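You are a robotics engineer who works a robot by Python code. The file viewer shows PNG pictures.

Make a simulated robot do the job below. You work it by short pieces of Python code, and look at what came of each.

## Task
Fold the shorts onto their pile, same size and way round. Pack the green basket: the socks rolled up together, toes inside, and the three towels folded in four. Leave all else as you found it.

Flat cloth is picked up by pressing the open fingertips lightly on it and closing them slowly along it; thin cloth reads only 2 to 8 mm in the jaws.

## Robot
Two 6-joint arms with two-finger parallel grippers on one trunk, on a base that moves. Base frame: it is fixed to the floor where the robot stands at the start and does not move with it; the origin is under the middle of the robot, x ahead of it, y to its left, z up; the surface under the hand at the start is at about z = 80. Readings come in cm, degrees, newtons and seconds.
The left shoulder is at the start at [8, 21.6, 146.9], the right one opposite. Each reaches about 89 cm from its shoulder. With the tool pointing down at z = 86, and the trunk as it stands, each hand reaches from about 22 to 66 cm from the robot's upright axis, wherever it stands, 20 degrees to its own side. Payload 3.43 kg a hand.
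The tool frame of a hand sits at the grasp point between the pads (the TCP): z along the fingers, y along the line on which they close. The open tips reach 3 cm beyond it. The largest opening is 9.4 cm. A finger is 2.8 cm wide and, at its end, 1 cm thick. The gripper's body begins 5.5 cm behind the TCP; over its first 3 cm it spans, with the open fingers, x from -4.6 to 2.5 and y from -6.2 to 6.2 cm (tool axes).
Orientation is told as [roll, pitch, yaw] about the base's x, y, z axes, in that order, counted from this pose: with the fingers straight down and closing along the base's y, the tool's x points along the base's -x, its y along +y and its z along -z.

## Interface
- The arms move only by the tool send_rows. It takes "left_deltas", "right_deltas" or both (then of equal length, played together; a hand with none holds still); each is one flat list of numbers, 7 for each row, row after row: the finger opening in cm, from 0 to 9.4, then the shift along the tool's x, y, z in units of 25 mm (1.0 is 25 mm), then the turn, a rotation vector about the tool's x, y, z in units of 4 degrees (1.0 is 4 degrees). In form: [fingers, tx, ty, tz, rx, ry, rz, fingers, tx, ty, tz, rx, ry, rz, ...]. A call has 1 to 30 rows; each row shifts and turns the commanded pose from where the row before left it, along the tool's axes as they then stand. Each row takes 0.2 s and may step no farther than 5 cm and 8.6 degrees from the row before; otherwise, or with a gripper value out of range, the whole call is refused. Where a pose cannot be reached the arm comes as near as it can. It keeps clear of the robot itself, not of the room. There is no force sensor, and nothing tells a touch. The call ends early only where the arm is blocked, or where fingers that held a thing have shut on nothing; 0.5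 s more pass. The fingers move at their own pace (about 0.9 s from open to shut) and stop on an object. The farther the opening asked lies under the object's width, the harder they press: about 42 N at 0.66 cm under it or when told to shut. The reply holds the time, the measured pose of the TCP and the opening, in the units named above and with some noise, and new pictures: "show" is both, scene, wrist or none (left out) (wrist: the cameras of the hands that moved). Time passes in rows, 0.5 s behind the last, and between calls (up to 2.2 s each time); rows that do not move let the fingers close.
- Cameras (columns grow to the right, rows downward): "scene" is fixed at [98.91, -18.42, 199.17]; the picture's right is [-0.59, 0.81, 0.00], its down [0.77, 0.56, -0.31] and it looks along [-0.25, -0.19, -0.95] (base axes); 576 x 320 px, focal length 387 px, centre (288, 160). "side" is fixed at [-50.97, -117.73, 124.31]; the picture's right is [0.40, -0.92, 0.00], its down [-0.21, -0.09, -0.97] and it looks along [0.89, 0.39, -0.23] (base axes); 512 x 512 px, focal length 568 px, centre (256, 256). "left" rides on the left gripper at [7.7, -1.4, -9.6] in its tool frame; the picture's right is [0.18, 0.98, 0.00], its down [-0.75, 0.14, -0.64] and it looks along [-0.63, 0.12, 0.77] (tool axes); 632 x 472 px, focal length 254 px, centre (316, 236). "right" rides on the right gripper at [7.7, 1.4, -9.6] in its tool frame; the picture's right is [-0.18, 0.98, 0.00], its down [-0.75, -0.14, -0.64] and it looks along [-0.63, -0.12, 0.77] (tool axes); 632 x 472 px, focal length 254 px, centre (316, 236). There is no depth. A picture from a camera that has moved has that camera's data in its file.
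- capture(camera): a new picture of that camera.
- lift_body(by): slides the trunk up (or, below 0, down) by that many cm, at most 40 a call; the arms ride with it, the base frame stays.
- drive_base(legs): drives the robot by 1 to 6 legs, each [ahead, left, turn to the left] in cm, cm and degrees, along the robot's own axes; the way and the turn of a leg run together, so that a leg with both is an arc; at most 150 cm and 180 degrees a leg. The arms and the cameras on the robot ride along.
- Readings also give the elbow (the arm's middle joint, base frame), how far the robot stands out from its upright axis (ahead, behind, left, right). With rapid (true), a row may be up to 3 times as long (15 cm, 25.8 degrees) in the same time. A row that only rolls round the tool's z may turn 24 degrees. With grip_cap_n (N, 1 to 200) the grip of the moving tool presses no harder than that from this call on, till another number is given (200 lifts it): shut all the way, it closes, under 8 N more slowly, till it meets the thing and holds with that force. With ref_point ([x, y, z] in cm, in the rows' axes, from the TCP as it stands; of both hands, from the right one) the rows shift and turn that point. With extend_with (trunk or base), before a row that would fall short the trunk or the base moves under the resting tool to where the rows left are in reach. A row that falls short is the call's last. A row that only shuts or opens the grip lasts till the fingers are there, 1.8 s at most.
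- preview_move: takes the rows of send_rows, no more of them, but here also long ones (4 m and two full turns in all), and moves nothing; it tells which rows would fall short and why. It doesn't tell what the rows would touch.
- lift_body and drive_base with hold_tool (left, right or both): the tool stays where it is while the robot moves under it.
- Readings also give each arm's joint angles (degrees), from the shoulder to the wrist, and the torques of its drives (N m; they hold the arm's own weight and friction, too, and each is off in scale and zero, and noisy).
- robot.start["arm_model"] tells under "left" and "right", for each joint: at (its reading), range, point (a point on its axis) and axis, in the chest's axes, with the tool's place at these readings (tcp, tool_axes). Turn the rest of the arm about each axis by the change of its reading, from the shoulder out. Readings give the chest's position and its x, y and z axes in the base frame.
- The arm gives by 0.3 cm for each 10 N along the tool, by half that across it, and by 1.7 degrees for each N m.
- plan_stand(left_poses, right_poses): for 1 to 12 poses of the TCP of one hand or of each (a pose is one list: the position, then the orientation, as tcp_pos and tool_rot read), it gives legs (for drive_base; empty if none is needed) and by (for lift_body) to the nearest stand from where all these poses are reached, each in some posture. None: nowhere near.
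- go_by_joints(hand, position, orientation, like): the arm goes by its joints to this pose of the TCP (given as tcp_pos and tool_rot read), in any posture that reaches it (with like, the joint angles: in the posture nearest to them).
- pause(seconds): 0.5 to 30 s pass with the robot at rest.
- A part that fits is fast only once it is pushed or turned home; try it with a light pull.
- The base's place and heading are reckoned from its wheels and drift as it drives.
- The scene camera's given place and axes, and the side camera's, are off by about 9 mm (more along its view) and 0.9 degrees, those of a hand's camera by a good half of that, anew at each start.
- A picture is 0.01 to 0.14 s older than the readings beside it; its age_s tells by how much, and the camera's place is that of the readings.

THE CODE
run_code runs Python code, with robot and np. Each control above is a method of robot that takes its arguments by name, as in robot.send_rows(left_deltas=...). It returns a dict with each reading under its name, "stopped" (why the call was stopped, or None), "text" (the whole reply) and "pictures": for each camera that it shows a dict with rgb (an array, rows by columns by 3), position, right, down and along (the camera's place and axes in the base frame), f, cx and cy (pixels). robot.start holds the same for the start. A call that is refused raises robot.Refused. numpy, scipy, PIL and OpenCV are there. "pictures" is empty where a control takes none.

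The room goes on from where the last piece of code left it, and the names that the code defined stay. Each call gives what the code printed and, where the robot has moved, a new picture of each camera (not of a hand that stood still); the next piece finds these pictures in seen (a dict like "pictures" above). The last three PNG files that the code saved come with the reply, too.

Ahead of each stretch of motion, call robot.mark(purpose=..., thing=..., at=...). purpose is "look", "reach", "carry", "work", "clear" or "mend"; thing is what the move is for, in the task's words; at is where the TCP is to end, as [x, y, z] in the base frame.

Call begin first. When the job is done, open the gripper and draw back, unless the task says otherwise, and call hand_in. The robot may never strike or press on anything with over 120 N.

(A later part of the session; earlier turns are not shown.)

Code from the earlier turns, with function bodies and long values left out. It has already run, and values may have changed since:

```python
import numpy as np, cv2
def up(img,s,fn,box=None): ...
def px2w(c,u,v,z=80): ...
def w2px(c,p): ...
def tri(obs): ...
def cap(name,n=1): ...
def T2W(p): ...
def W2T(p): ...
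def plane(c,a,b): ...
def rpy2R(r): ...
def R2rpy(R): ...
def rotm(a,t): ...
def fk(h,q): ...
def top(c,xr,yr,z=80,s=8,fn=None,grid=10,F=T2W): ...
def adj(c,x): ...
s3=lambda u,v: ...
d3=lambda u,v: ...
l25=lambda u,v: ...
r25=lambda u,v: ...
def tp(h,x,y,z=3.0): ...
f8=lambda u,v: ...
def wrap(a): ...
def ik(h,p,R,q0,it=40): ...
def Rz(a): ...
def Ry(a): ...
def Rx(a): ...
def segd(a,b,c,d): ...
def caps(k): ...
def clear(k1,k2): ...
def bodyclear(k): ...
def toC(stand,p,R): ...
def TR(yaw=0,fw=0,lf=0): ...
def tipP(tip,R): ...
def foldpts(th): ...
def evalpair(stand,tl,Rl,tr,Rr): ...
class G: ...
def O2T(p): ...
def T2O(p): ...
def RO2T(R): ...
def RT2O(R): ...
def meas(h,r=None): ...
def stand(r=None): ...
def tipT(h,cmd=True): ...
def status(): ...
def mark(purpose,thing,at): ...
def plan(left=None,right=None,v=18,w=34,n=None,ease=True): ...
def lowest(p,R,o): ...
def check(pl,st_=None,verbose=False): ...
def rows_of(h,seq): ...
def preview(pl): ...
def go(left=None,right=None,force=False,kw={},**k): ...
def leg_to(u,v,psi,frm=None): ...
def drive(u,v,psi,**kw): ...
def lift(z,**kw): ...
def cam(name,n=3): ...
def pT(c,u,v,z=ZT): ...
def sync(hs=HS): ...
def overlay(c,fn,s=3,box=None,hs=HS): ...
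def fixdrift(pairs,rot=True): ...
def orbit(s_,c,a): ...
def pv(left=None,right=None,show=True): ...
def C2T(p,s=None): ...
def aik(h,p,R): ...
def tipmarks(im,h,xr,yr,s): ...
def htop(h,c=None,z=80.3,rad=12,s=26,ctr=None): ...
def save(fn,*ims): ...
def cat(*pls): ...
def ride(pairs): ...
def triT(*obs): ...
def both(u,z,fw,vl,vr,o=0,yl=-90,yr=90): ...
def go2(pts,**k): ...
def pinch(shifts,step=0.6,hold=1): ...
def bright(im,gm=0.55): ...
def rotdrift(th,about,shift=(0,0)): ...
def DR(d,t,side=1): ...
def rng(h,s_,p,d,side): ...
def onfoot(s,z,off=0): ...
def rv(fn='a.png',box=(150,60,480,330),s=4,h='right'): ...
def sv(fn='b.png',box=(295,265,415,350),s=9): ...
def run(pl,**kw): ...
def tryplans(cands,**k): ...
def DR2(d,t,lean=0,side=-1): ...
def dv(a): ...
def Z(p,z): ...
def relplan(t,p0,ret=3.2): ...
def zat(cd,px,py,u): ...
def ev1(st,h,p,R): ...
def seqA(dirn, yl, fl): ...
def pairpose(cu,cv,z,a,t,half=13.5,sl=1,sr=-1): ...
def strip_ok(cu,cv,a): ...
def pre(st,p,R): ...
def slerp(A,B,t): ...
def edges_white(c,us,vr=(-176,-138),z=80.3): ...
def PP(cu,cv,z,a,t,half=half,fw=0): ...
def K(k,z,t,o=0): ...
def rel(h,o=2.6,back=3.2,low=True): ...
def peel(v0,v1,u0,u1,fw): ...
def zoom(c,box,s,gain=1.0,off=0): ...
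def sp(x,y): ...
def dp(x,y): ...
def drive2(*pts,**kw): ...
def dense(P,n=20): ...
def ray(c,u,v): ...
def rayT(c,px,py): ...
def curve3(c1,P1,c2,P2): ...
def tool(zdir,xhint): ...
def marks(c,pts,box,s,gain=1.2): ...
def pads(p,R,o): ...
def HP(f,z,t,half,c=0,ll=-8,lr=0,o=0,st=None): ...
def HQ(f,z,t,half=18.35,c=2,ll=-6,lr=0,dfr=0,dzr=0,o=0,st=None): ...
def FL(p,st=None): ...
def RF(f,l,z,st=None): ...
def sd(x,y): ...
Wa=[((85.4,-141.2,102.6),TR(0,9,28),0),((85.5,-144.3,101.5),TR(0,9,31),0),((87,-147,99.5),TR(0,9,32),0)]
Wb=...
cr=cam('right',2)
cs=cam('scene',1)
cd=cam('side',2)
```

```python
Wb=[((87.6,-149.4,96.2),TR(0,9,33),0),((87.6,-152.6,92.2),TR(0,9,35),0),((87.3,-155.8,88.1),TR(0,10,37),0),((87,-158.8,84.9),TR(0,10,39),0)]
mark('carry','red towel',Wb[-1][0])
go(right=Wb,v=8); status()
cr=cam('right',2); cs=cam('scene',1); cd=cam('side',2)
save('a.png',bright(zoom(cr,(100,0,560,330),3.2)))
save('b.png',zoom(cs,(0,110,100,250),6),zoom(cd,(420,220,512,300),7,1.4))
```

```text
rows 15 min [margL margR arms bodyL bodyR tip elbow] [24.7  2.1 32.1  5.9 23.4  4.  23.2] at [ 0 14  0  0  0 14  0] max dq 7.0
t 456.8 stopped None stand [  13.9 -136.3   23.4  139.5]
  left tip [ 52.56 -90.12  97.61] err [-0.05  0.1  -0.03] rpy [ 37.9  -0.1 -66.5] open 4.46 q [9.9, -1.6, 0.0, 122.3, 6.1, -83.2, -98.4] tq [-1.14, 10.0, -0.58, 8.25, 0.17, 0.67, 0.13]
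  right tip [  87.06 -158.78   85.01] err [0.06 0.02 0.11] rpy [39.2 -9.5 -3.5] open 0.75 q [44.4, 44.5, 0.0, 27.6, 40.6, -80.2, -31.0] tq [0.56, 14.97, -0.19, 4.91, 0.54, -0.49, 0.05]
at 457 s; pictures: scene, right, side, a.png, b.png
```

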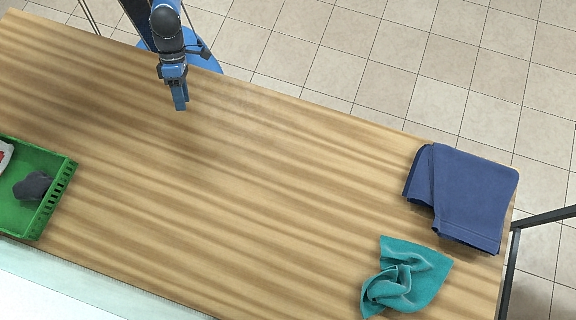

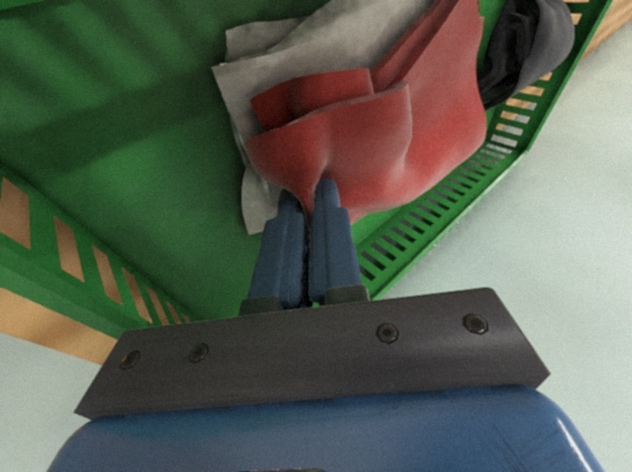

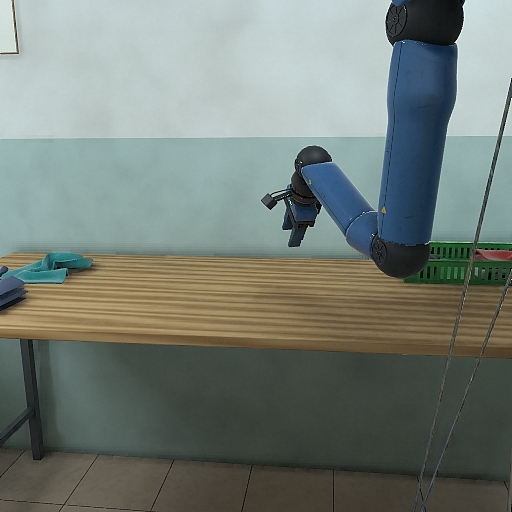

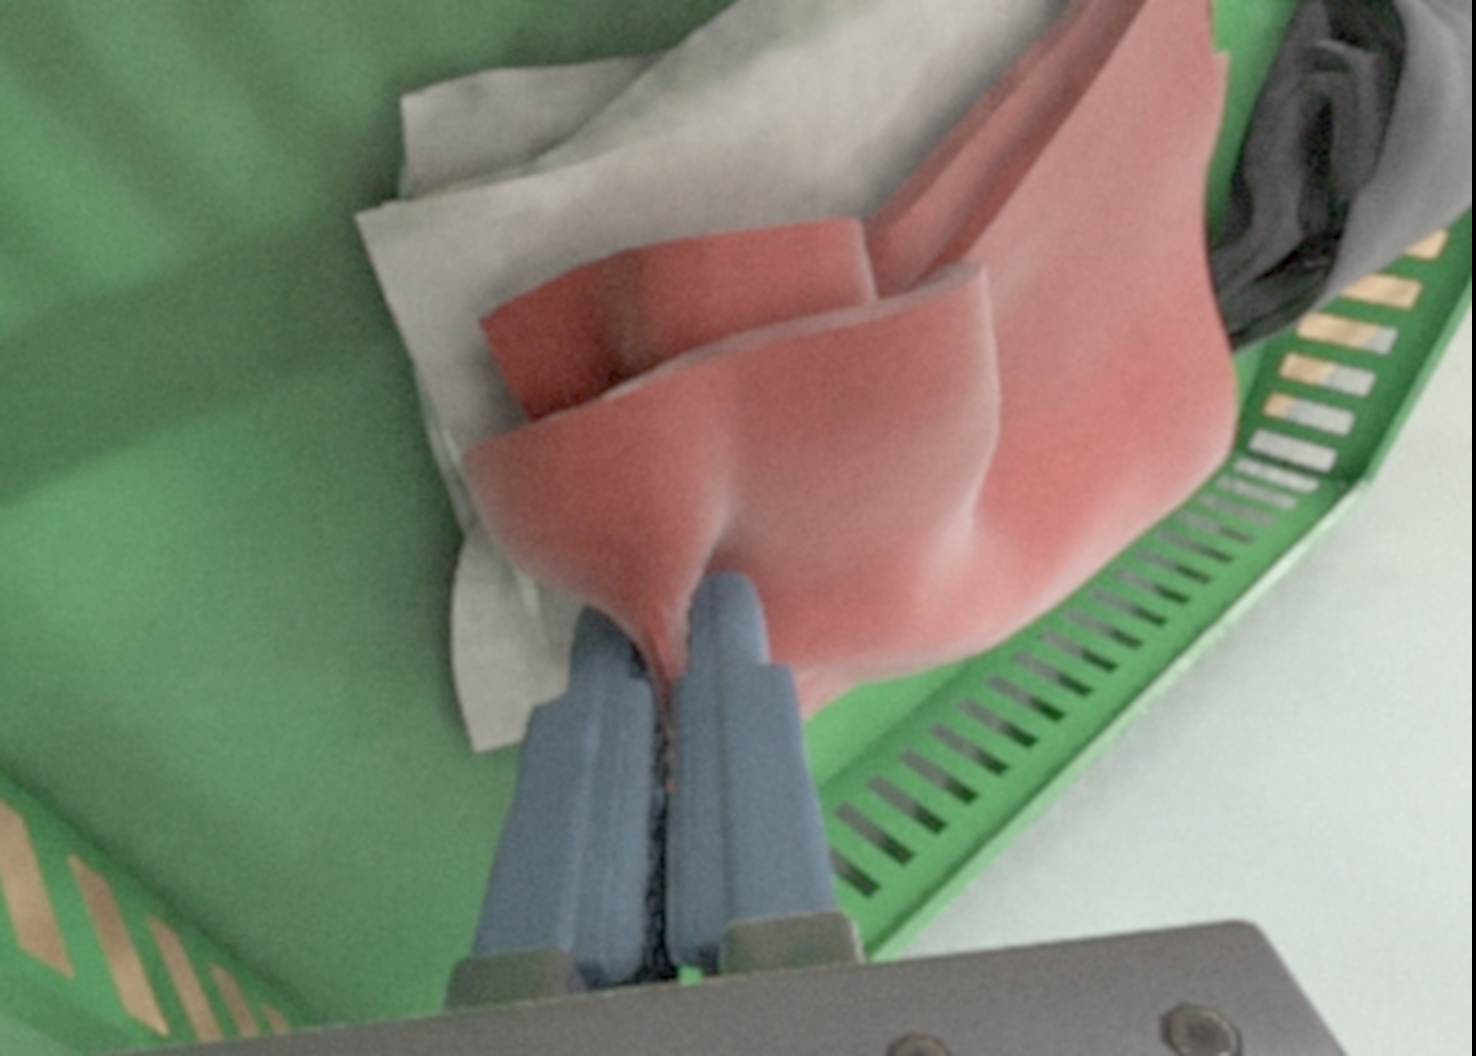

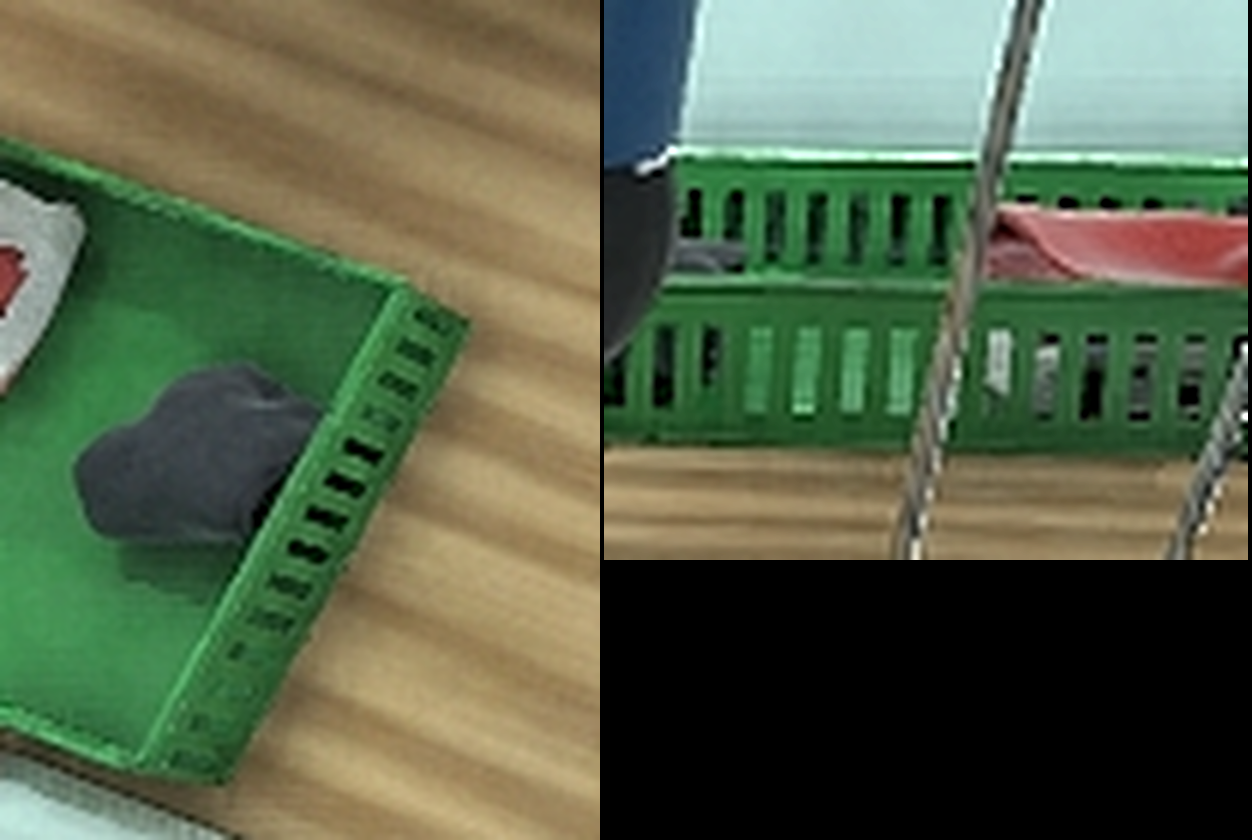

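```python
def atu(c,px,py,u):
    o,d=rayT(c,px,py); return (o+d*(u-o[0])/d[0]).round(1)
print(W2T(cr['position']).round(1))
for n,(x,y) in dict(apex=(465,455),e1=(610,395),e2=(730,350),crest=(985,265),crest2=(1000,420),crest3=(975,520),inapex=(483,320),increst=(860,220),bot=(870,215),bot2=(1075,5),top1=(965,245),top2=(1145,5),endtop=(1210,5),endbot=(1228,55),farend=(1235,430),far1=(1000,640),far2=(850,690)).items():
    print(n,[pT(cr,100+x/3.2,y/3.2,z).round(1).tolist() for z in (83.5,85,86.5,88)])
print('scene red',[pT(cs,x/6,110+y/6,83.5).round(1) for x,y in [(0,245),(22,255),(27,272),(0,315)]])
```

```text
[  77.5 -164.5   93.9]
apex [[82.9, -160.7, 83.5], [82.1, -161.2, 85.0], [81.4, -161.8, 86.5], [80.6, -162.3, 88.0]]
e1 [[83.1, -158.2, 83.5], [82.3, -159.1, 85.0], [81.5, -160.0, 86.5], [80.7, -160.9, 88.0]]
e2 [[83.3, -155.7, 83.5], [82.5, -157.0, 85.0], [81.7, -158.3, 86.5], [80.8, -159.5, 88.0]]
crest [[84.3, -148.9, 83.5], [83.3, -151.1, 85.0], [82.3, -153.4, 86.5], [81.3, -155.6, 88.0]]
crest2 [[88.2, -147.4, 83.5], [86.6, -149.9, 85.0], [85.1, -152.3, 86.5], [83.6, -154.8, 88.0]]
crest3 [[90.8, -147.8, 83.5], [88.9, -150.2, 85.0], [87.0, -152.6, 86.5], [85.1, -155.0, 88.0]]
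inapex [[81.4, -159.8, 83.5], [80.9, -160.5, 85.0], [80.3, -161.1, 86.5], [79.7, -161.8, 88.0]]
increst [[82.4, -152.7, 83.5], [81.7, -154.4, 85.0], [81.0, -156.1, 86.5], [80.3, -157.8, 88.0]]
bot [[82.4, -152.4, 83.5], [81.7, -154.2, 85.0], [81.0, -155.9, 86.5], [80.3, -157.6, 88.0]]
bot2 [[80.7, -147.2, 83.5], [80.2, -149.7, 85.0], [79.7, -152.2, 86.5], [79.3, -154.7, 88.0]]
top1 [[83.7, -149.6, 83.5], [82.8, -151.8, 85.0], [81.9, -153.9, 86.5], [81.0, -156.0, 88.0]]
top2 [[81.1, -144.8, 83.5], [80.6, -147.6, 85.0], [80.1, -150.5, 86.5], [79.5, -153.3, 88.0]]
endtop [[81.6, -142.2, 83.5], [81.0, -145.4, 85.0], [80.4, -148.6, 86.5], [79.8, -151.8, 88.0]]
endbot [[82.6, -140.7, 83.5], [81.9, -144.2, 85.0], [81.2, -147.6, 86.5], [80.4, -151.0, 88.0]]
farend [[95.8, -131.0, 83.5], [93.1, -135.8, 85.0], [90.5, -140.6, 86.5], [87.9, -145.4, 88.0]]
far1 [[96.8, -145.2, 83.5], [94.1, -148.0, 85.0], [91.3, -150.7, 86.5], [88.5, -153.5, 88.0]]
far2 [[93.6, -152.6, 83.5], [91.3, -154.3, 85.0], [89.0, -156.0, 86.5], [86.7, -157.7, 88.0]]
scene red [array([  81.3, -144. ,   83.5]), array([  81.4, -142.6,   83.5]), array([  82.2, -141.9,   83.5]), array([  84.7, -141.9,   83.5])]
at 457 s; pictures: none, as the robot has not moved
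```

```python
p1=np.array([86.8,-160.1,84.7]); R1=TR(0,12,38)
y=R1[:,1]*(1 if R1[2,1]>0 else -1)
p2=p1+y*0.75; p3=p2-4.4*R1[:,2]
W=[(p1,R1,0),(p1+y*0.1-0.05*R1[:,2],R1,0.8),(p2,R1,3),(p3,R1,3),((85,-161,94),TR(0,12,25),3.5),((85,-153,100),TR(0,14,6),4.5)]
mark('clear','red towel',W[-1][0])
pl=plan(right=W,v=9,w=30); m=check(pl)
if min(m[:2])>0.5: run(pl)
status()
cr=cam('right',2); cs=cam('scene',1); cd=cam('side',2)
save('a.png',bright(zoom(cr,(60,0,560,280),3.2)))
save('b.png',zoom(cs,(0,110,100,250),6),zoom(cd,(420,220,512,300),7,1.4))
```

```text
rows 16 min [margL margR arms bodyL bodyR tip elbow] [24.8  3.3 32.1  5.9 20.7  3.4 23.2] at [ 0  0  0  0 15  2  0] max dq 10.0
t 460.9 stopped None stand [  13.9 -136.3   23.4  139.5]
  left tip [ 52.57 -90.14  97.61] err [-0.04  0.08 -0.03] rpy [ 37.9  -0.1 -66.5] open 4.46 q [9.9, -1.6, 0.0, 122.3, 6.1, -83.2, -98.4] tq [-1.06, 9.74, -1.01, 8.16, 0.15, 0.7, 0.08]
  right tip [  84.95 -152.91  100.08] err [-0.05  0.09  0.08] rpy [  6.1 -14.1  -0.7] open 4.35 q [26.2, 28.3, 0.0, 93.2, 6.9, -107.4, 0.1] tq [-0.08, 12.88, -0.31, 5.16, 0.17, 0.52, 0.01]
at 461 s; pictures: scene, right, side, a.png, b.png
```

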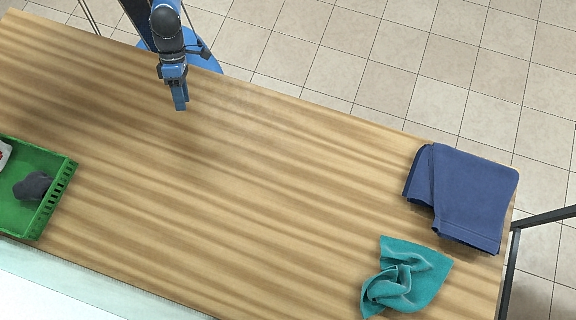

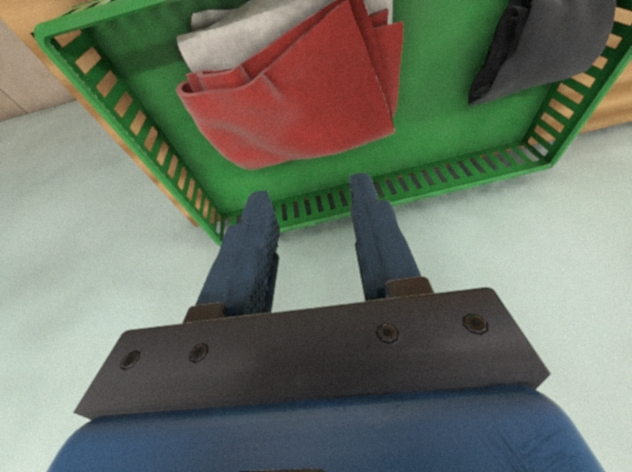

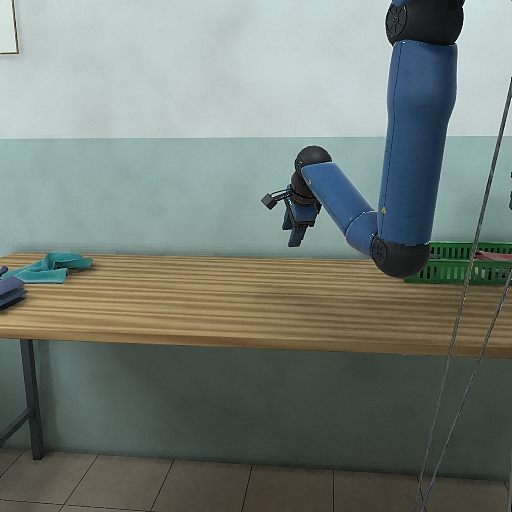

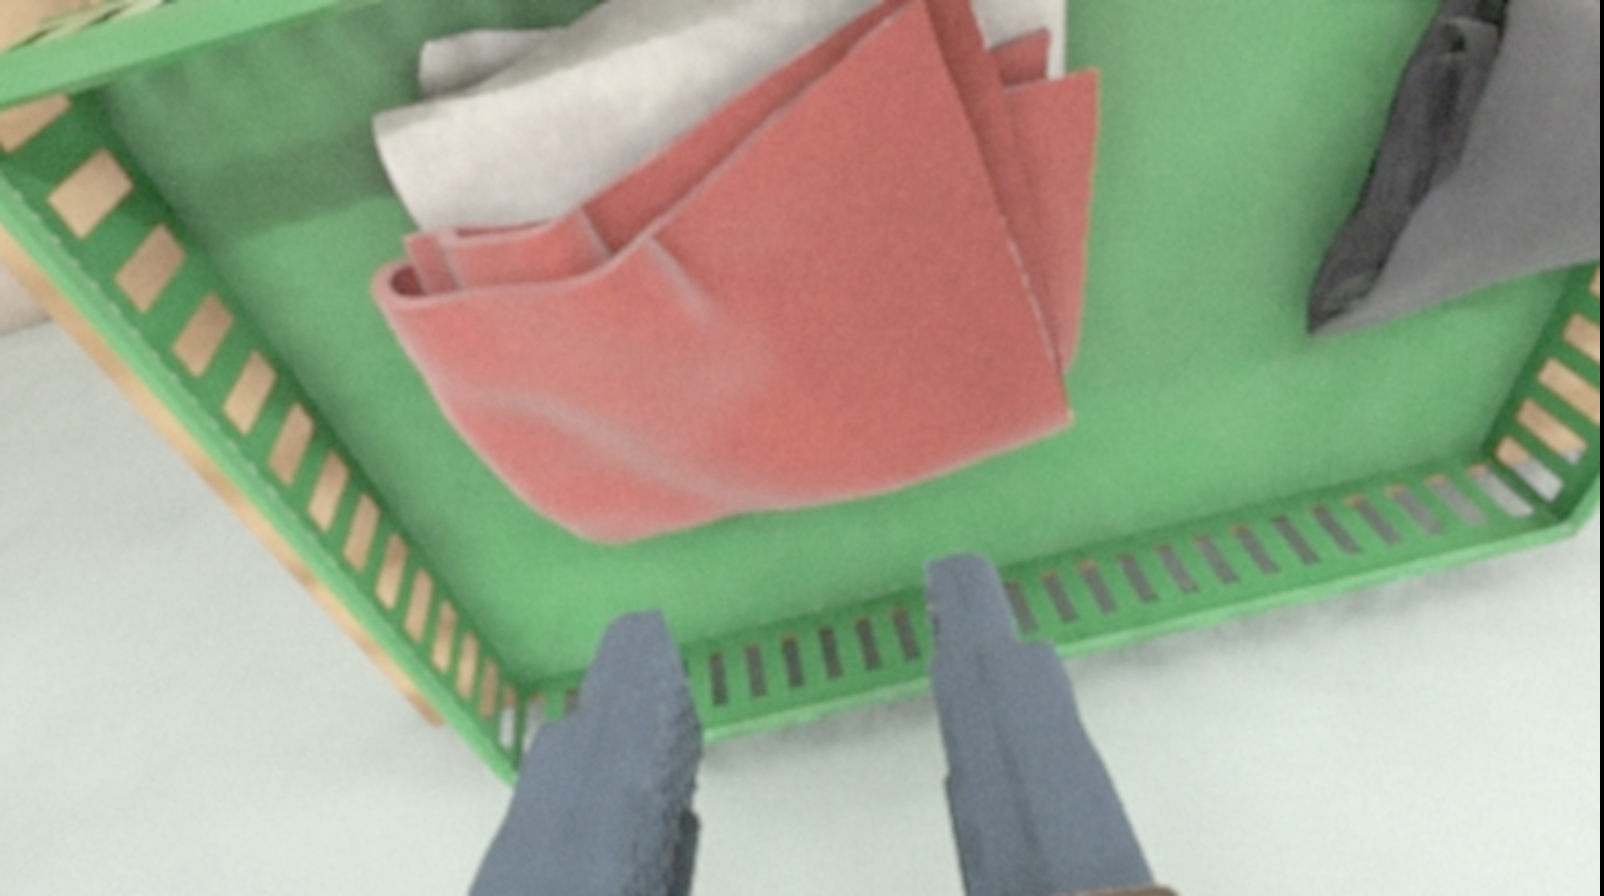

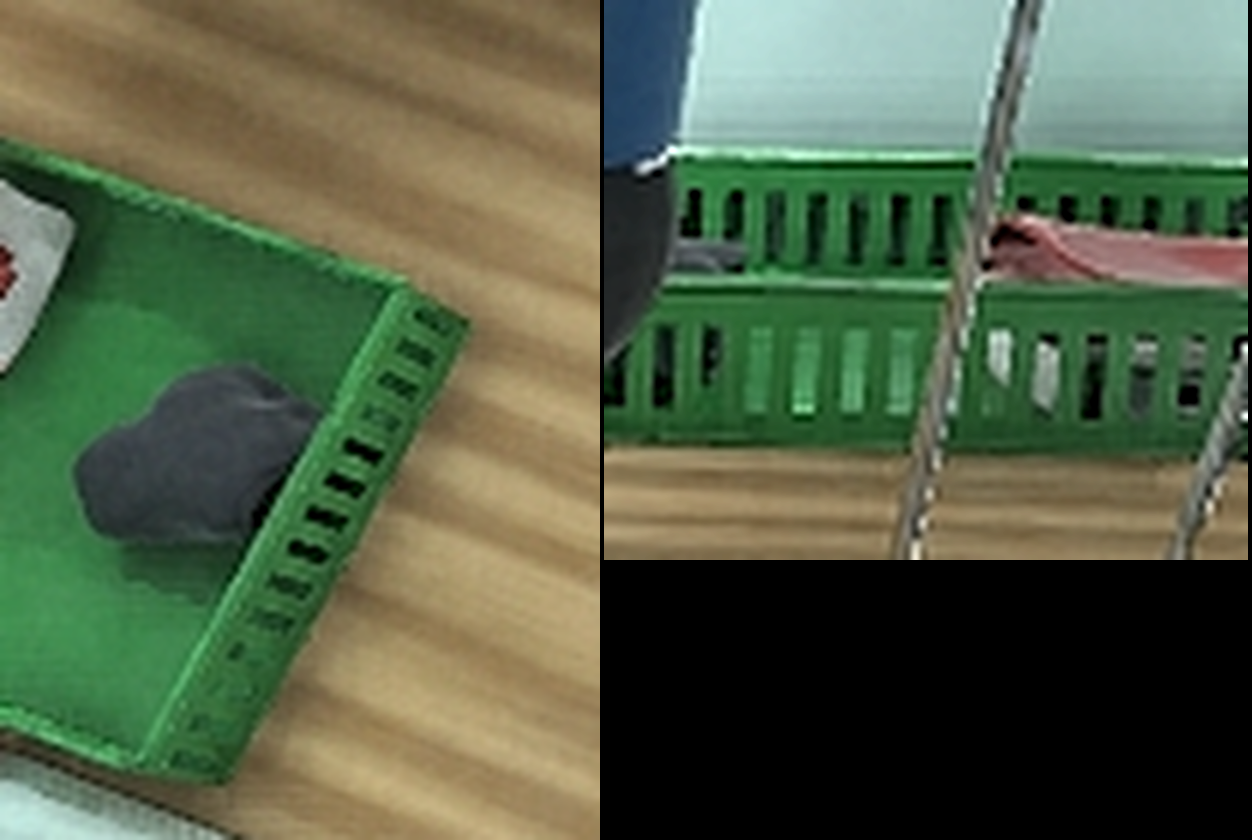

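```python
for n,(x,y,z) in dict(top_outer=(922,0,84.5),top_inner=(955,-25,84.2),bot_inner=(1098,70,83.7),bot_outer=(1048,28,83.4),top_far=(1072,420,86),bot_far=(1070,372,84.3),foldnear=(375,280,84),foldnear_in=(405,235,83.5),foldfar=(600,543,84)).items():
    print(n,pT(cr,60+x/3.2,y/3.2,z).round(1))
print(triT((cr,60+1072/3.2,420/3.2),(cd,420+(1010-604)/7,220+218/7)))
top(cr,(74,104),(-170,-132),z=84.3,s=26,fn='a.png',grid=5);
```

```text
top_outer [  80.2 -146.9   84.5]
top_inner [  80.  -146.1   84.2]
bot_inner [  82.8 -142.1   83.7]
bot_outer [  81.7 -143.5   83.4]
top_far [  91.5 -142.9   86. ]
bot_far [  90.8 -142.5   84.3]
foldnear [  83.1 -162.7   84. ]
foldnear_in [  82.4 -161.5   83.5]
foldfar [  93.3 -160.2   84. ]
(array([  91. , -143.4,   86.4]), [array([-3.3, -1.4]), array([-1. , -0.8])])
at 461 s; pictures: a.png
```

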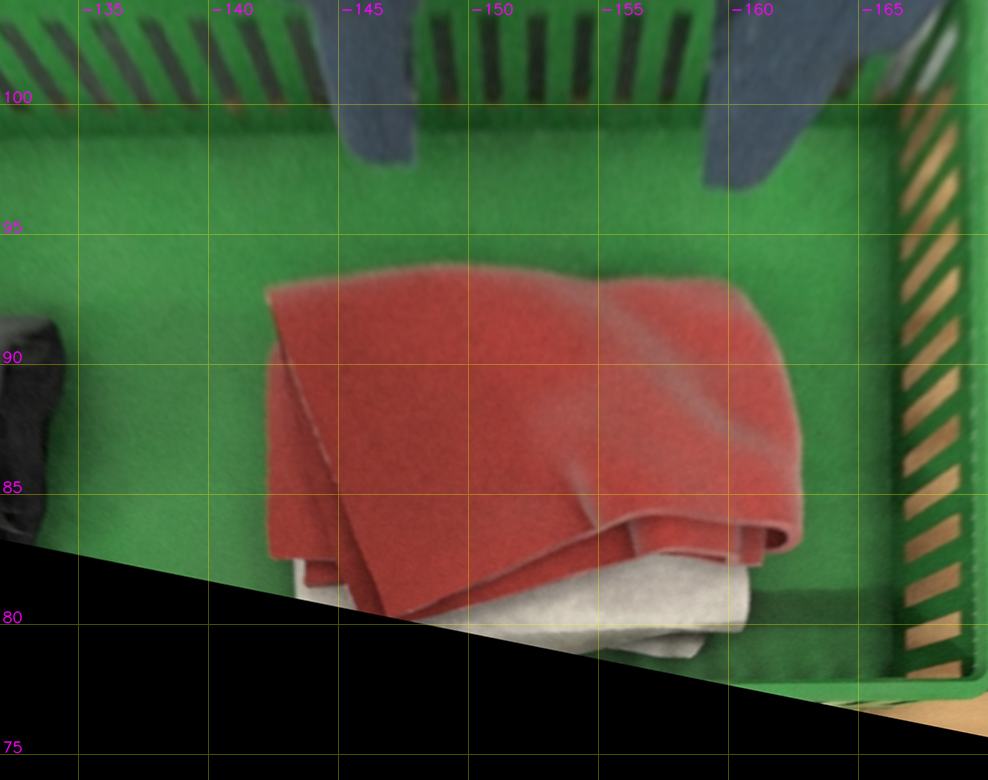

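```python
c_hi=cr
W=[((81,-147.3,89.5),TR(20,10,-5),4.5)]
mark('mend','red towel',W[-1][0])
go(right=W,v=12); status()
cr=cam('right',3)
save('a.png',bright(zoom(cr,(130,0,500,240),4.4)))
save('b.png',bright(zoom(c_hi,(200,0,440,110),6.6)))
print(W2T(cr['position']).round(1),W2T(c_hi['position']).round(1))
```

```text
rows 8 min [margL margR arms bodyL bodyR tip elbow] [24.7  8.1 32.1  5.9 16.   8.9 23.2] at [0 0 0 0 7 7 0] max dq 2.0
t 462.9 stopped None stand [  13.9 -136.3   23.4  139.5]
  left tip [ 52.57 -90.13  97.61] err [-0.05  0.09 -0.03] rpy [ 37.9  -0.1 -66.5] open 4.46 q [9.9, -1.6, 0.0, 122.3, 6.1, -83.2, -98.4] tq [-0.98, 9.54, -0.95, 7.94, 0.2, 0.72, 0.08]
  right tip [  80.99 -147.25   89.53] err [-0.01  0.05  0.03] rpy [-8.2 -7.6 20.6] open 4.35 q [14.1, 20.7, 0.0, 86.2, -6.6, -97.8, -12.2] tq [0.68, 11.28, -0.17, 5.62, -0.05, 0.37, -0.07]
[  71.3 -147.3  100.1] [  74.6 -152.4  110. ]
at 463 s; pictures: scene, right, side, a.png, b.png
```

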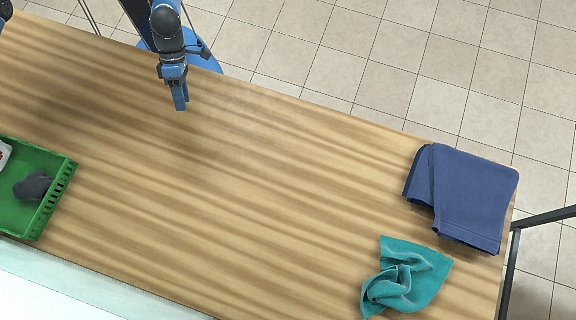

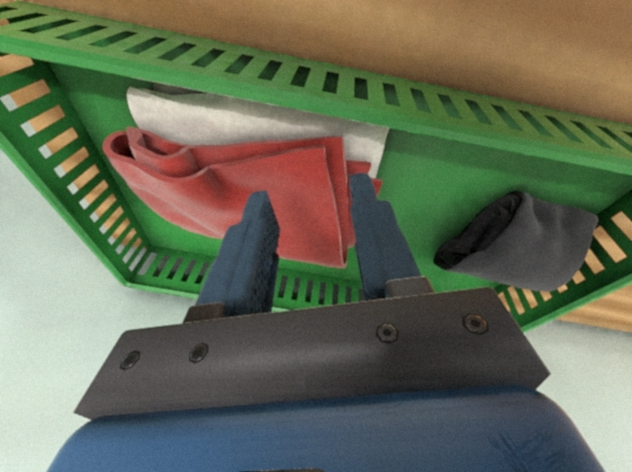

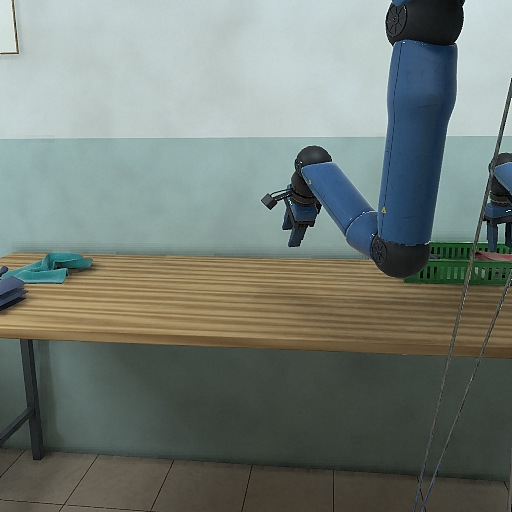

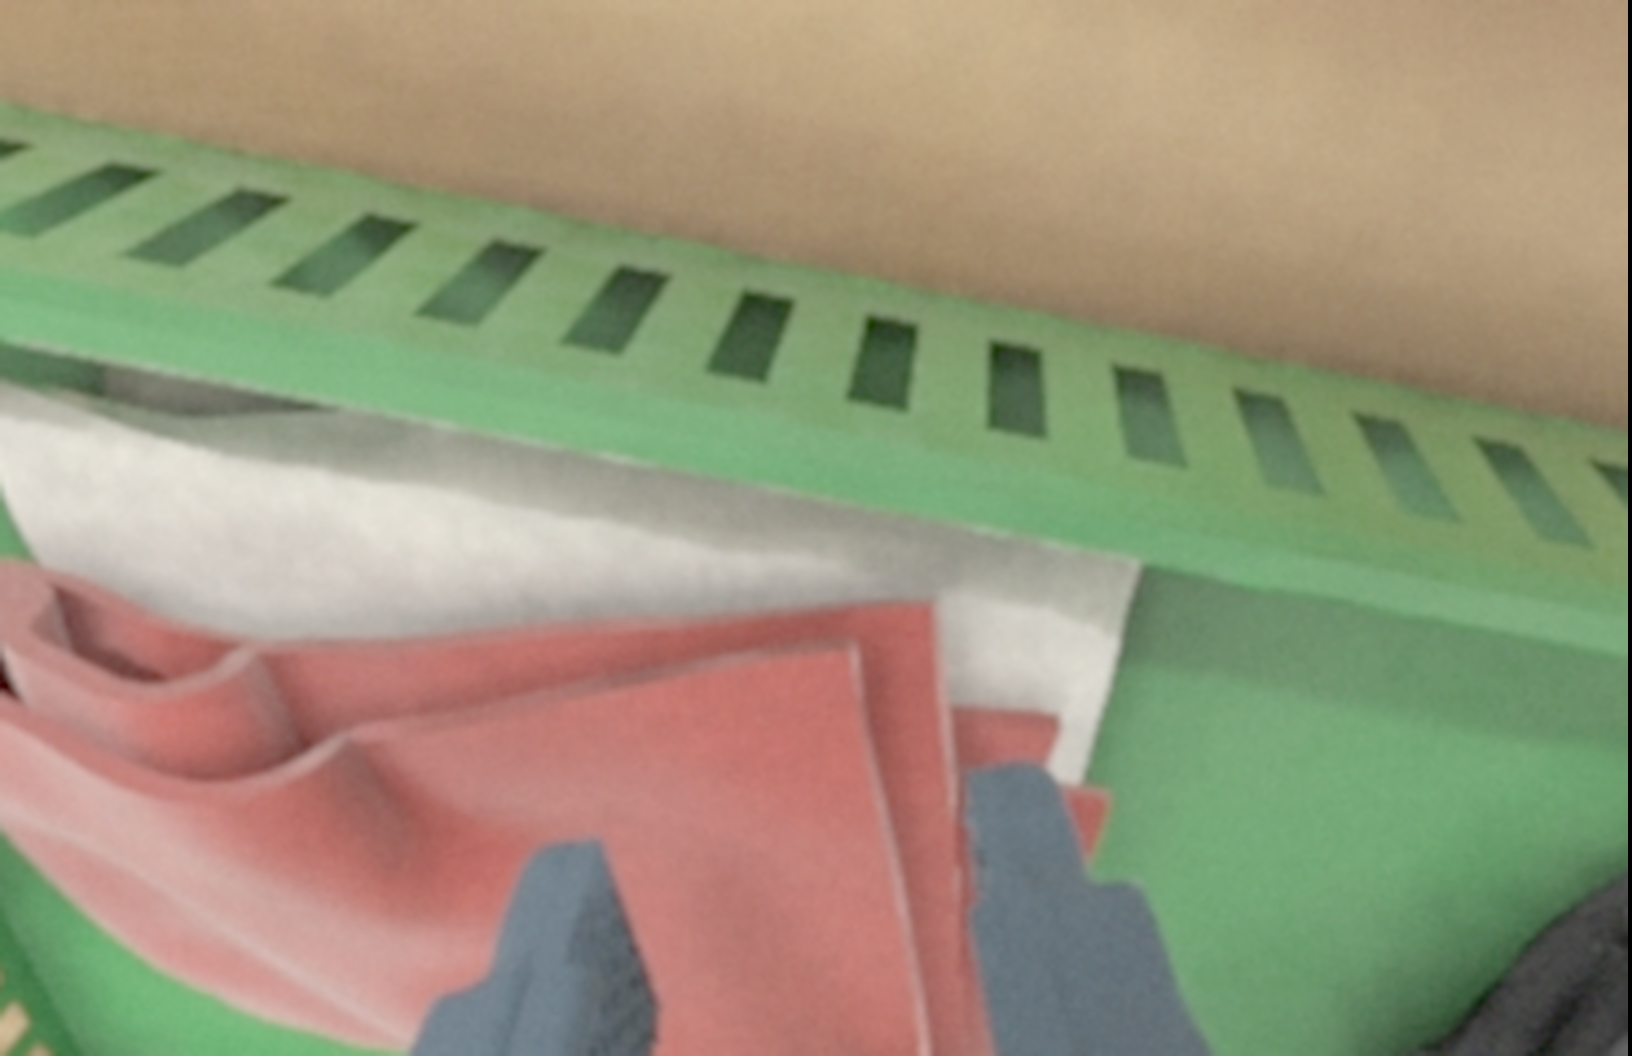

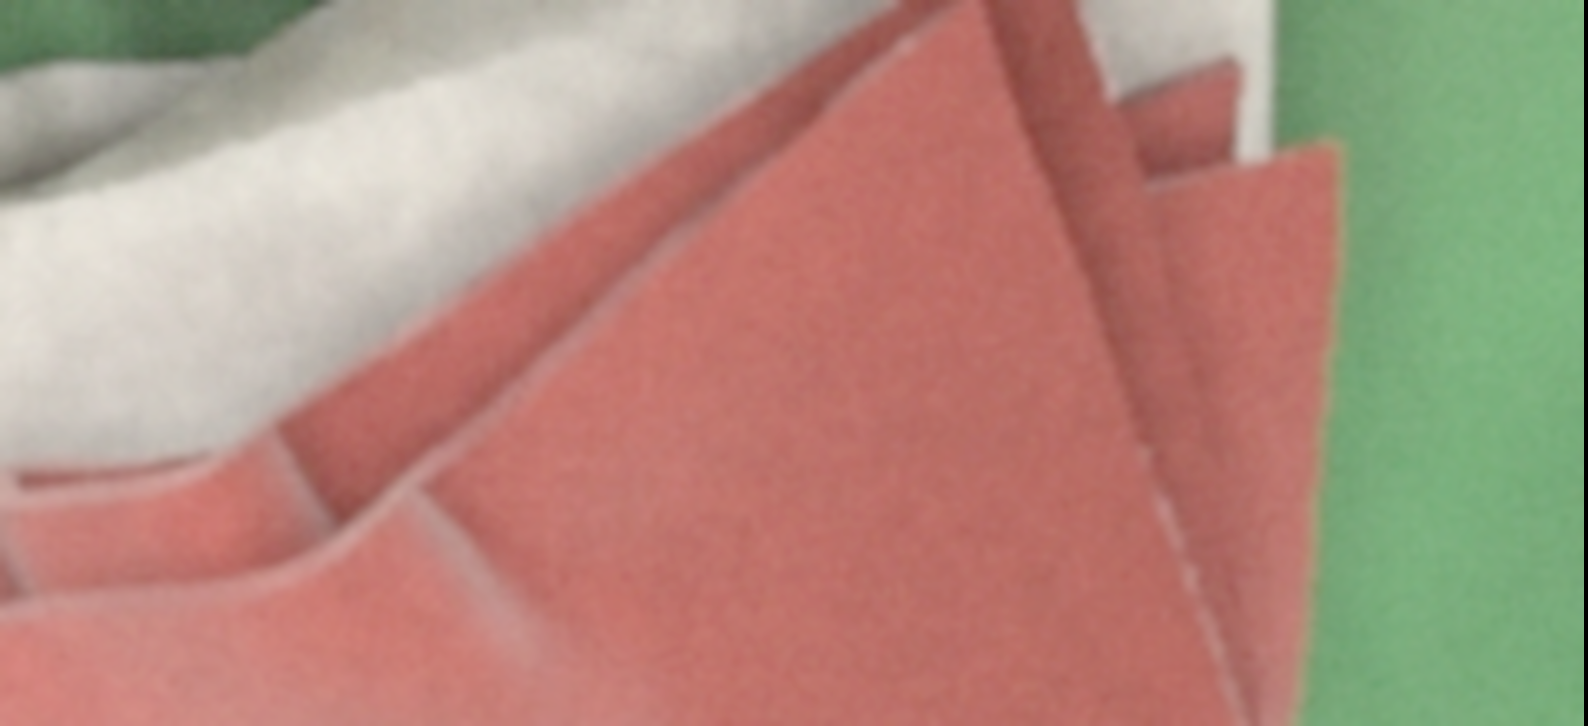

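```python
A_=lambda x,y:(cr,130+x/4.4,y/4.4); B_=lambda x,y:(c_hi,200+x/6.6,y/6.6)
for n,(a,b) in dict(top_outer=((857,646),(982,-4)),bot_outer=((1060,715),(1238,60)),bot_inner=((1110,794),(1342,143)),hump_in=((250,650),(272,428)),hump_out=((345,738),(412,483))).items():
    print(n,triT(A_(*a),B_(*b)))
print('white corner',triT((cr,128,88),(c_hi,60+375/3.2,118/3.2)))
print('top far',triT((cr,343,268),(c_hi,60+1072/3.2,420/3.2)))
print('top_inner',[pT(*A_(936,602),z).round(1) for z in (83,83.5,84)])
Pa=[(130+x/4.4,y/4.4) for x,y in [(400,645),(550,633),(700,617),(800,608)]]
Pb=[(200+x/6.6,y/6.6) for x,y in [(280,420),(450,310),(600,205),(750,100),(900,0),(1000,-60)]]
curve3(cr,Pa,c_hi,Pb)
Pa=[(130+x/4.4,y/4.4) for x,y in [(450,720),(600,688),(750,660)]]
Pb=[(200+x/6.6,y/6.6) for x,y in [(420,475),(550,360),(700,225),(830,105),(982,-4)]]
curve3(cr,Pa,c_hi,Pb)
print('shadow edge on white')
Pa=[(130+x/4.4,y/4.4) for x,y in [(300,468),(500,510),(700,552)]]
Pb=[(200+x/6.6,y/6.6) for x,y in [(0,205),(200,150),(400,80),(600,15),(800,-50)]]
curve3(cr,Pa,c_hi,Pb)
```

```text
top_outer (array([  80.1, -147. ,   84.9]), [array([0.6, 0.7]), array([-0.7, -0.4])])
bot_outer (array([  81.8, -143.3,   82.8]), [array([0.7, 0.6]), array([-0.8, -0.2])])
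bot_inner (array([  82.8, -142.1,   83.4]), [array([0.9, 0.6]), array([-1. , -0.1])])
hump_in (array([  82.3, -156.5,   84.9]), [array([1.4, 1.6]), array([-1.4, -1.1])])
hump_out (array([  83.1, -154.9,   85.6]), [array([0.9, 0.9]), array([-0.9, -0.6])])
white corner (array([  80.1, -161. ,   82.6]), [array([0.6, 0.7]), array([-0.5, -0.5])])
top far (array([  91.3, -143.1,   86.3]), [array([0.6, 0.4]), array([-0.7, -0.1])])
top_inner [array([  80.2, -146. ,   83. ]), array([  79.9, -146. ,   83.5]), array([  79.6, -146. ,   84. ])]
[220.9 146.6] [(0.8, [82.0, -154.3, 84.3], 0.02)]
[255.  143.9] [(1.9, [81.3, -151.9, 84.2], 0.0)]
[289.1 140.2] [(3.0, [80.7, -149.6, 83.9], 0.02)]
[311.8 138.2] [(3.8, [80.4, -148.1, 83.6], 0.01)]
[232.3 163.6] [(0.7, [82.7, -153.3, 85.1], 0.02)]
[266.4 156.4] [(1.8, [81.8, -151.0, 84.7], 0.02)]
[300.5 150. ] [(3.1, [80.7, -148.6, 84.9], 0.0)]
shadow edge on white
[198.2 106.4] [(1.1, [79.9, -155.9, 83.3], 0.04)]
[243.6 115.9] [(2.4, [79.7, -152.7, 83.8], 0.0)]
[289.1 125.5] [(3.7, [79.5, -149.6, 84.2], 0.01)]
at 463 s; pictures: none, as the robot has not moved
```

```python
Rm=DR2(-74,9,0,-1); Pm=np.array([80.85,-147.35,83.35])
mark('mend','red towel',Pm)
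go(right=[(Pm+[0,0,2.2],Rm,4.2),(Pm,Rm,4.2)],v=6); status()
c_mid=cr; cr=cam('right',3)
save('a.png',bright(zoom(cr,(130,100,460,290),5)))
```

```text
rows 8 min [margL margR arms bodyL bodyR tip elbow] [24.8 16.7 32.1  5.9 16.3  2.9 23.2] at [0 1 0 0 0 7 0] max dq 4.0
t 464.9 stopped None stand [  13.9 -136.3   23.4  139.5]
  left tip [ 52.56 -90.14  97.61] err [-0.05  0.08 -0.03] rpy [ 37.9  -0.1 -66.5] open 4.46 q [9.9, -1.6, 0.0, 122.3, 6.1, -83.2, -98.4] tq [-0.96, 9.6, -1.22, 7.76, 0.11, 0.82, 0.17]
  right tip [  80.89 -147.29   83.56] err [0.04 0.06 0.21] rpy [-9.1  0.  15.8] open 4.06 q [13.0, 25.6, 0.0, 68.1, -9.0, -92.9, -5.9] tq [0.02, 11.58, -0.21, 5.47, -0.03, -0.08, -0.03]
at 465 s; pictures: scene, right, side, a.png
```

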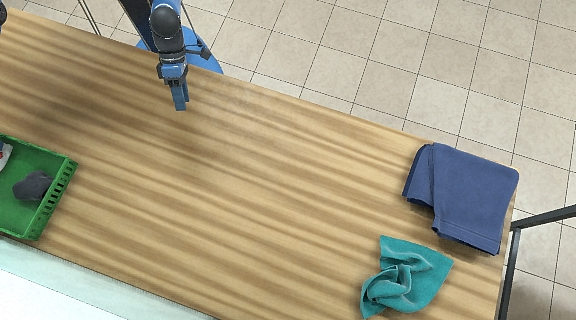

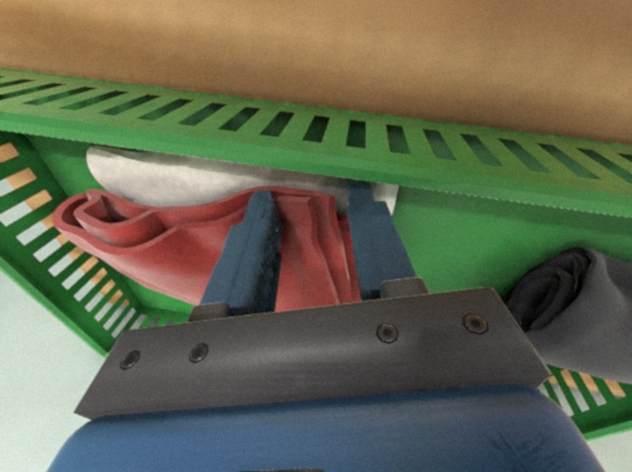

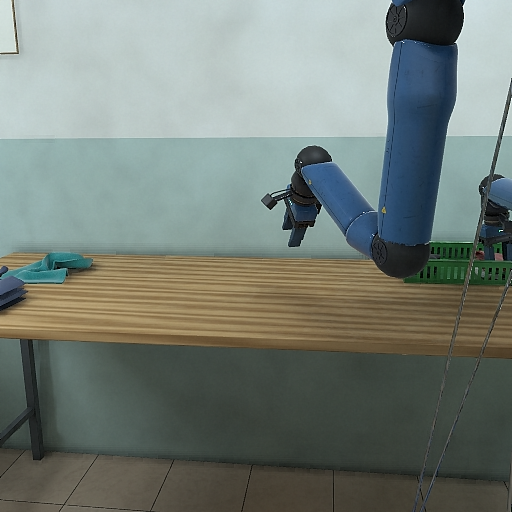

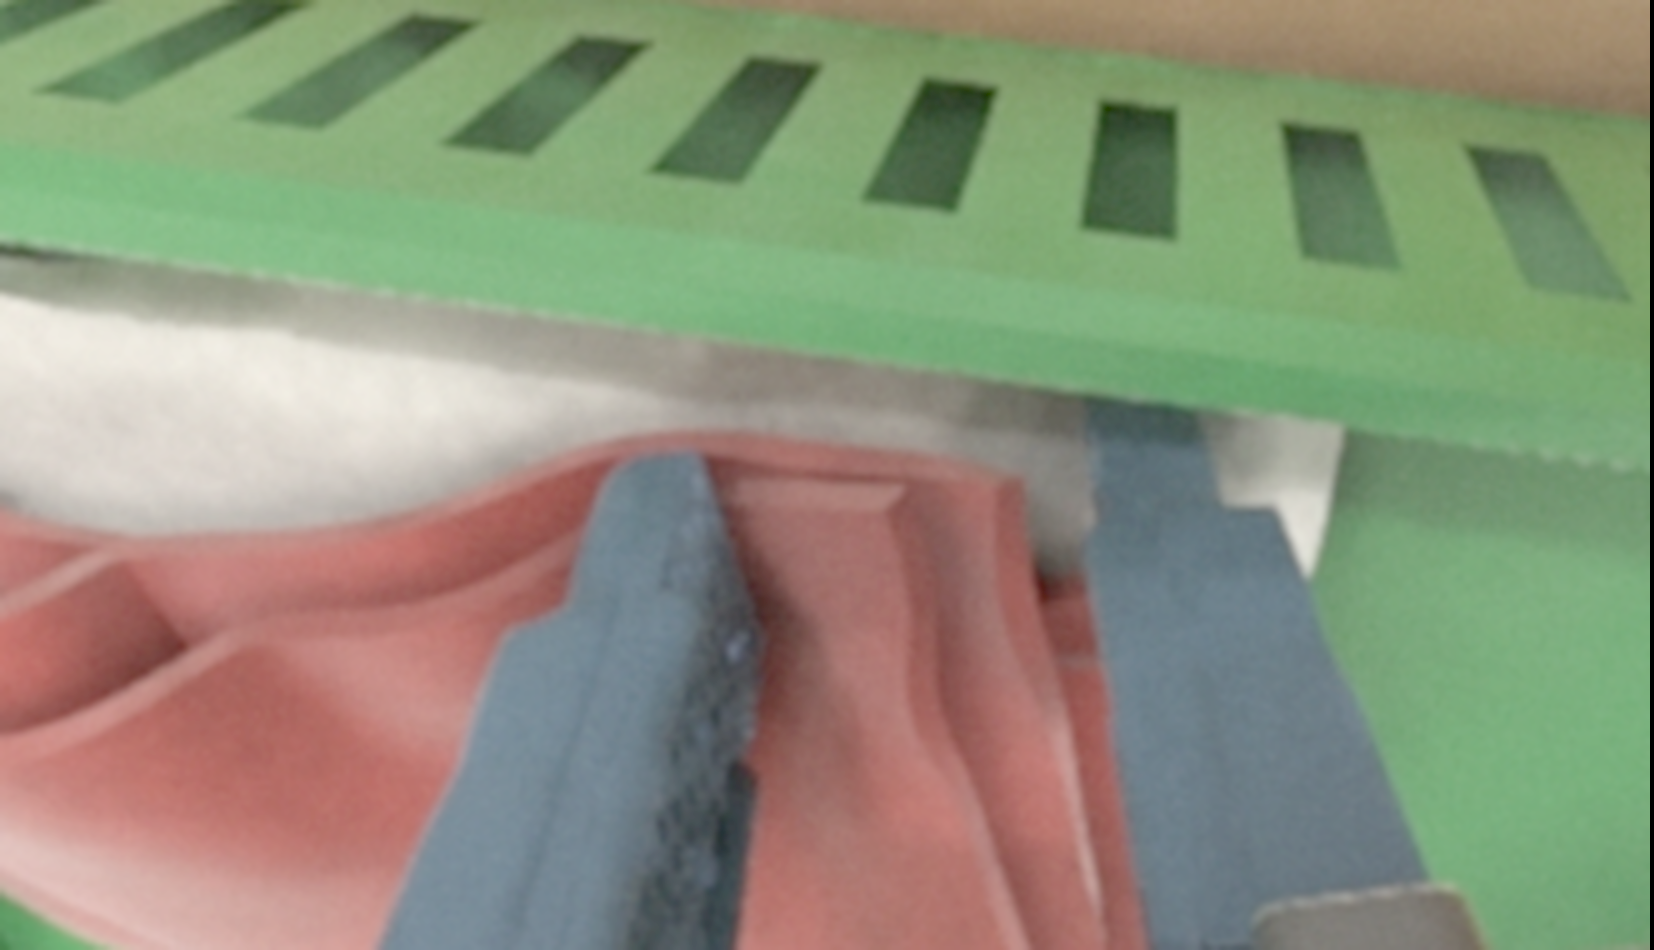

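```python
print(W2T(cr['position']).round(1))
for n,(x,y) in dict(K=(1022,482),Kout=(905,487),edgeunder=(660,432),hump=(110,555),bo=(1060,580)).items():
    print(n,[atu(cr,130+x/5,100+y/5,u).tolist() for u in (79.7,80.1,80.7,81.8)])
p,R=tipT('right'); print('outer tip inner face',p+R[:,1]*2.03,'inner',p-R[:,1]*2.03, R[:,0])
```

```text
[  72.6 -145.9   95.2]
K [[79.7, -146.1, 84.2], [80.1, -146.1, 83.6], [80.7, -146.1, 82.7], [81.8, -146.1, 81.0]]
Kout [[79.7, -147.2, 84.7], [80.1, -147.3, 84.1], [80.7, -147.4, 83.2], [81.8, -147.6, 81.5]]
edgeunder [[79.7, -149.8, 84.4], [80.1, -150.0, 83.7], [80.7, -150.4, 82.8], [81.8, -151.0, 81.1]]
hump [[79.7, -153.6, 87.5], [80.1, -154.1, 87.1], [80.7, -154.7, 86.5], [81.8, -155.9, 85.3]]
bo [[79.7, -145.6, 85.8], [80.1, -145.6, 85.2], [80.7, -145.5, 84.4], [81.8, -145.5, 83.0]]
outer tip inner face [  80.29734508 -145.42266325   83.03243804] inner [  81.40265492 -149.27733675   83.66756196] [-0.9612617  -0.27563736  0.        ]
at 465 s; pictures: none, as the robot has not moved
```

```python
I=p-R[:,1]*2.1; rows=[]
for o,t in [(3.7,6.5),(3.1,5),(2.5,5),(1.9,5),(1.3,5),(0.7,5),(0,5),(0,5)]:
    Rr=DR2(-74,t,0,-1); rows.append((I+Rr[:,1]*max(o,0.8)/2+[0,0,-0.05],Rr,o))
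rows[-2]=(rows[-2][0]+[0,0,0.15],rows[-2][1],0); rows[-1]=(rows[-1][0]+[0,0,0.3],rows[-1][1],0)
mark('mend','red towel',rows[-1][0])
run({'right':rows}); status()
cr=cam('right',3)
save('a.png',bright(zoom(cr,(130,100,460,290),5)))
```

```text
t 467.3 stopped None stand [  13.9 -136.3   23.4  139.5]
  left tip [ 52.57 -90.13  97.61] err [-0.05  0.09 -0.03] rpy [ 37.9  -0.1 -66.5] open 4.46 q [9.9, -1.6, 0.0, 122.3, 6.1, -83.2, -98.4] tq [-1.21, 9.82, -1.07, 7.98, 0.17, 0.71, 0.16]
  right tip [  81.29 -148.87   83.98] err [-0.02  0.09  0.09] rpy [-5.   0.  15.7] open 0.67 q [16.7, 26.2, 0.0, 68.3, -5.0, -93.7, -9.3] tq [0.42, 12.43, -0.26, 5.35, -0.15, 0.04, -0.01]
at 467 s; pictures: scene, right, side, a.png
```

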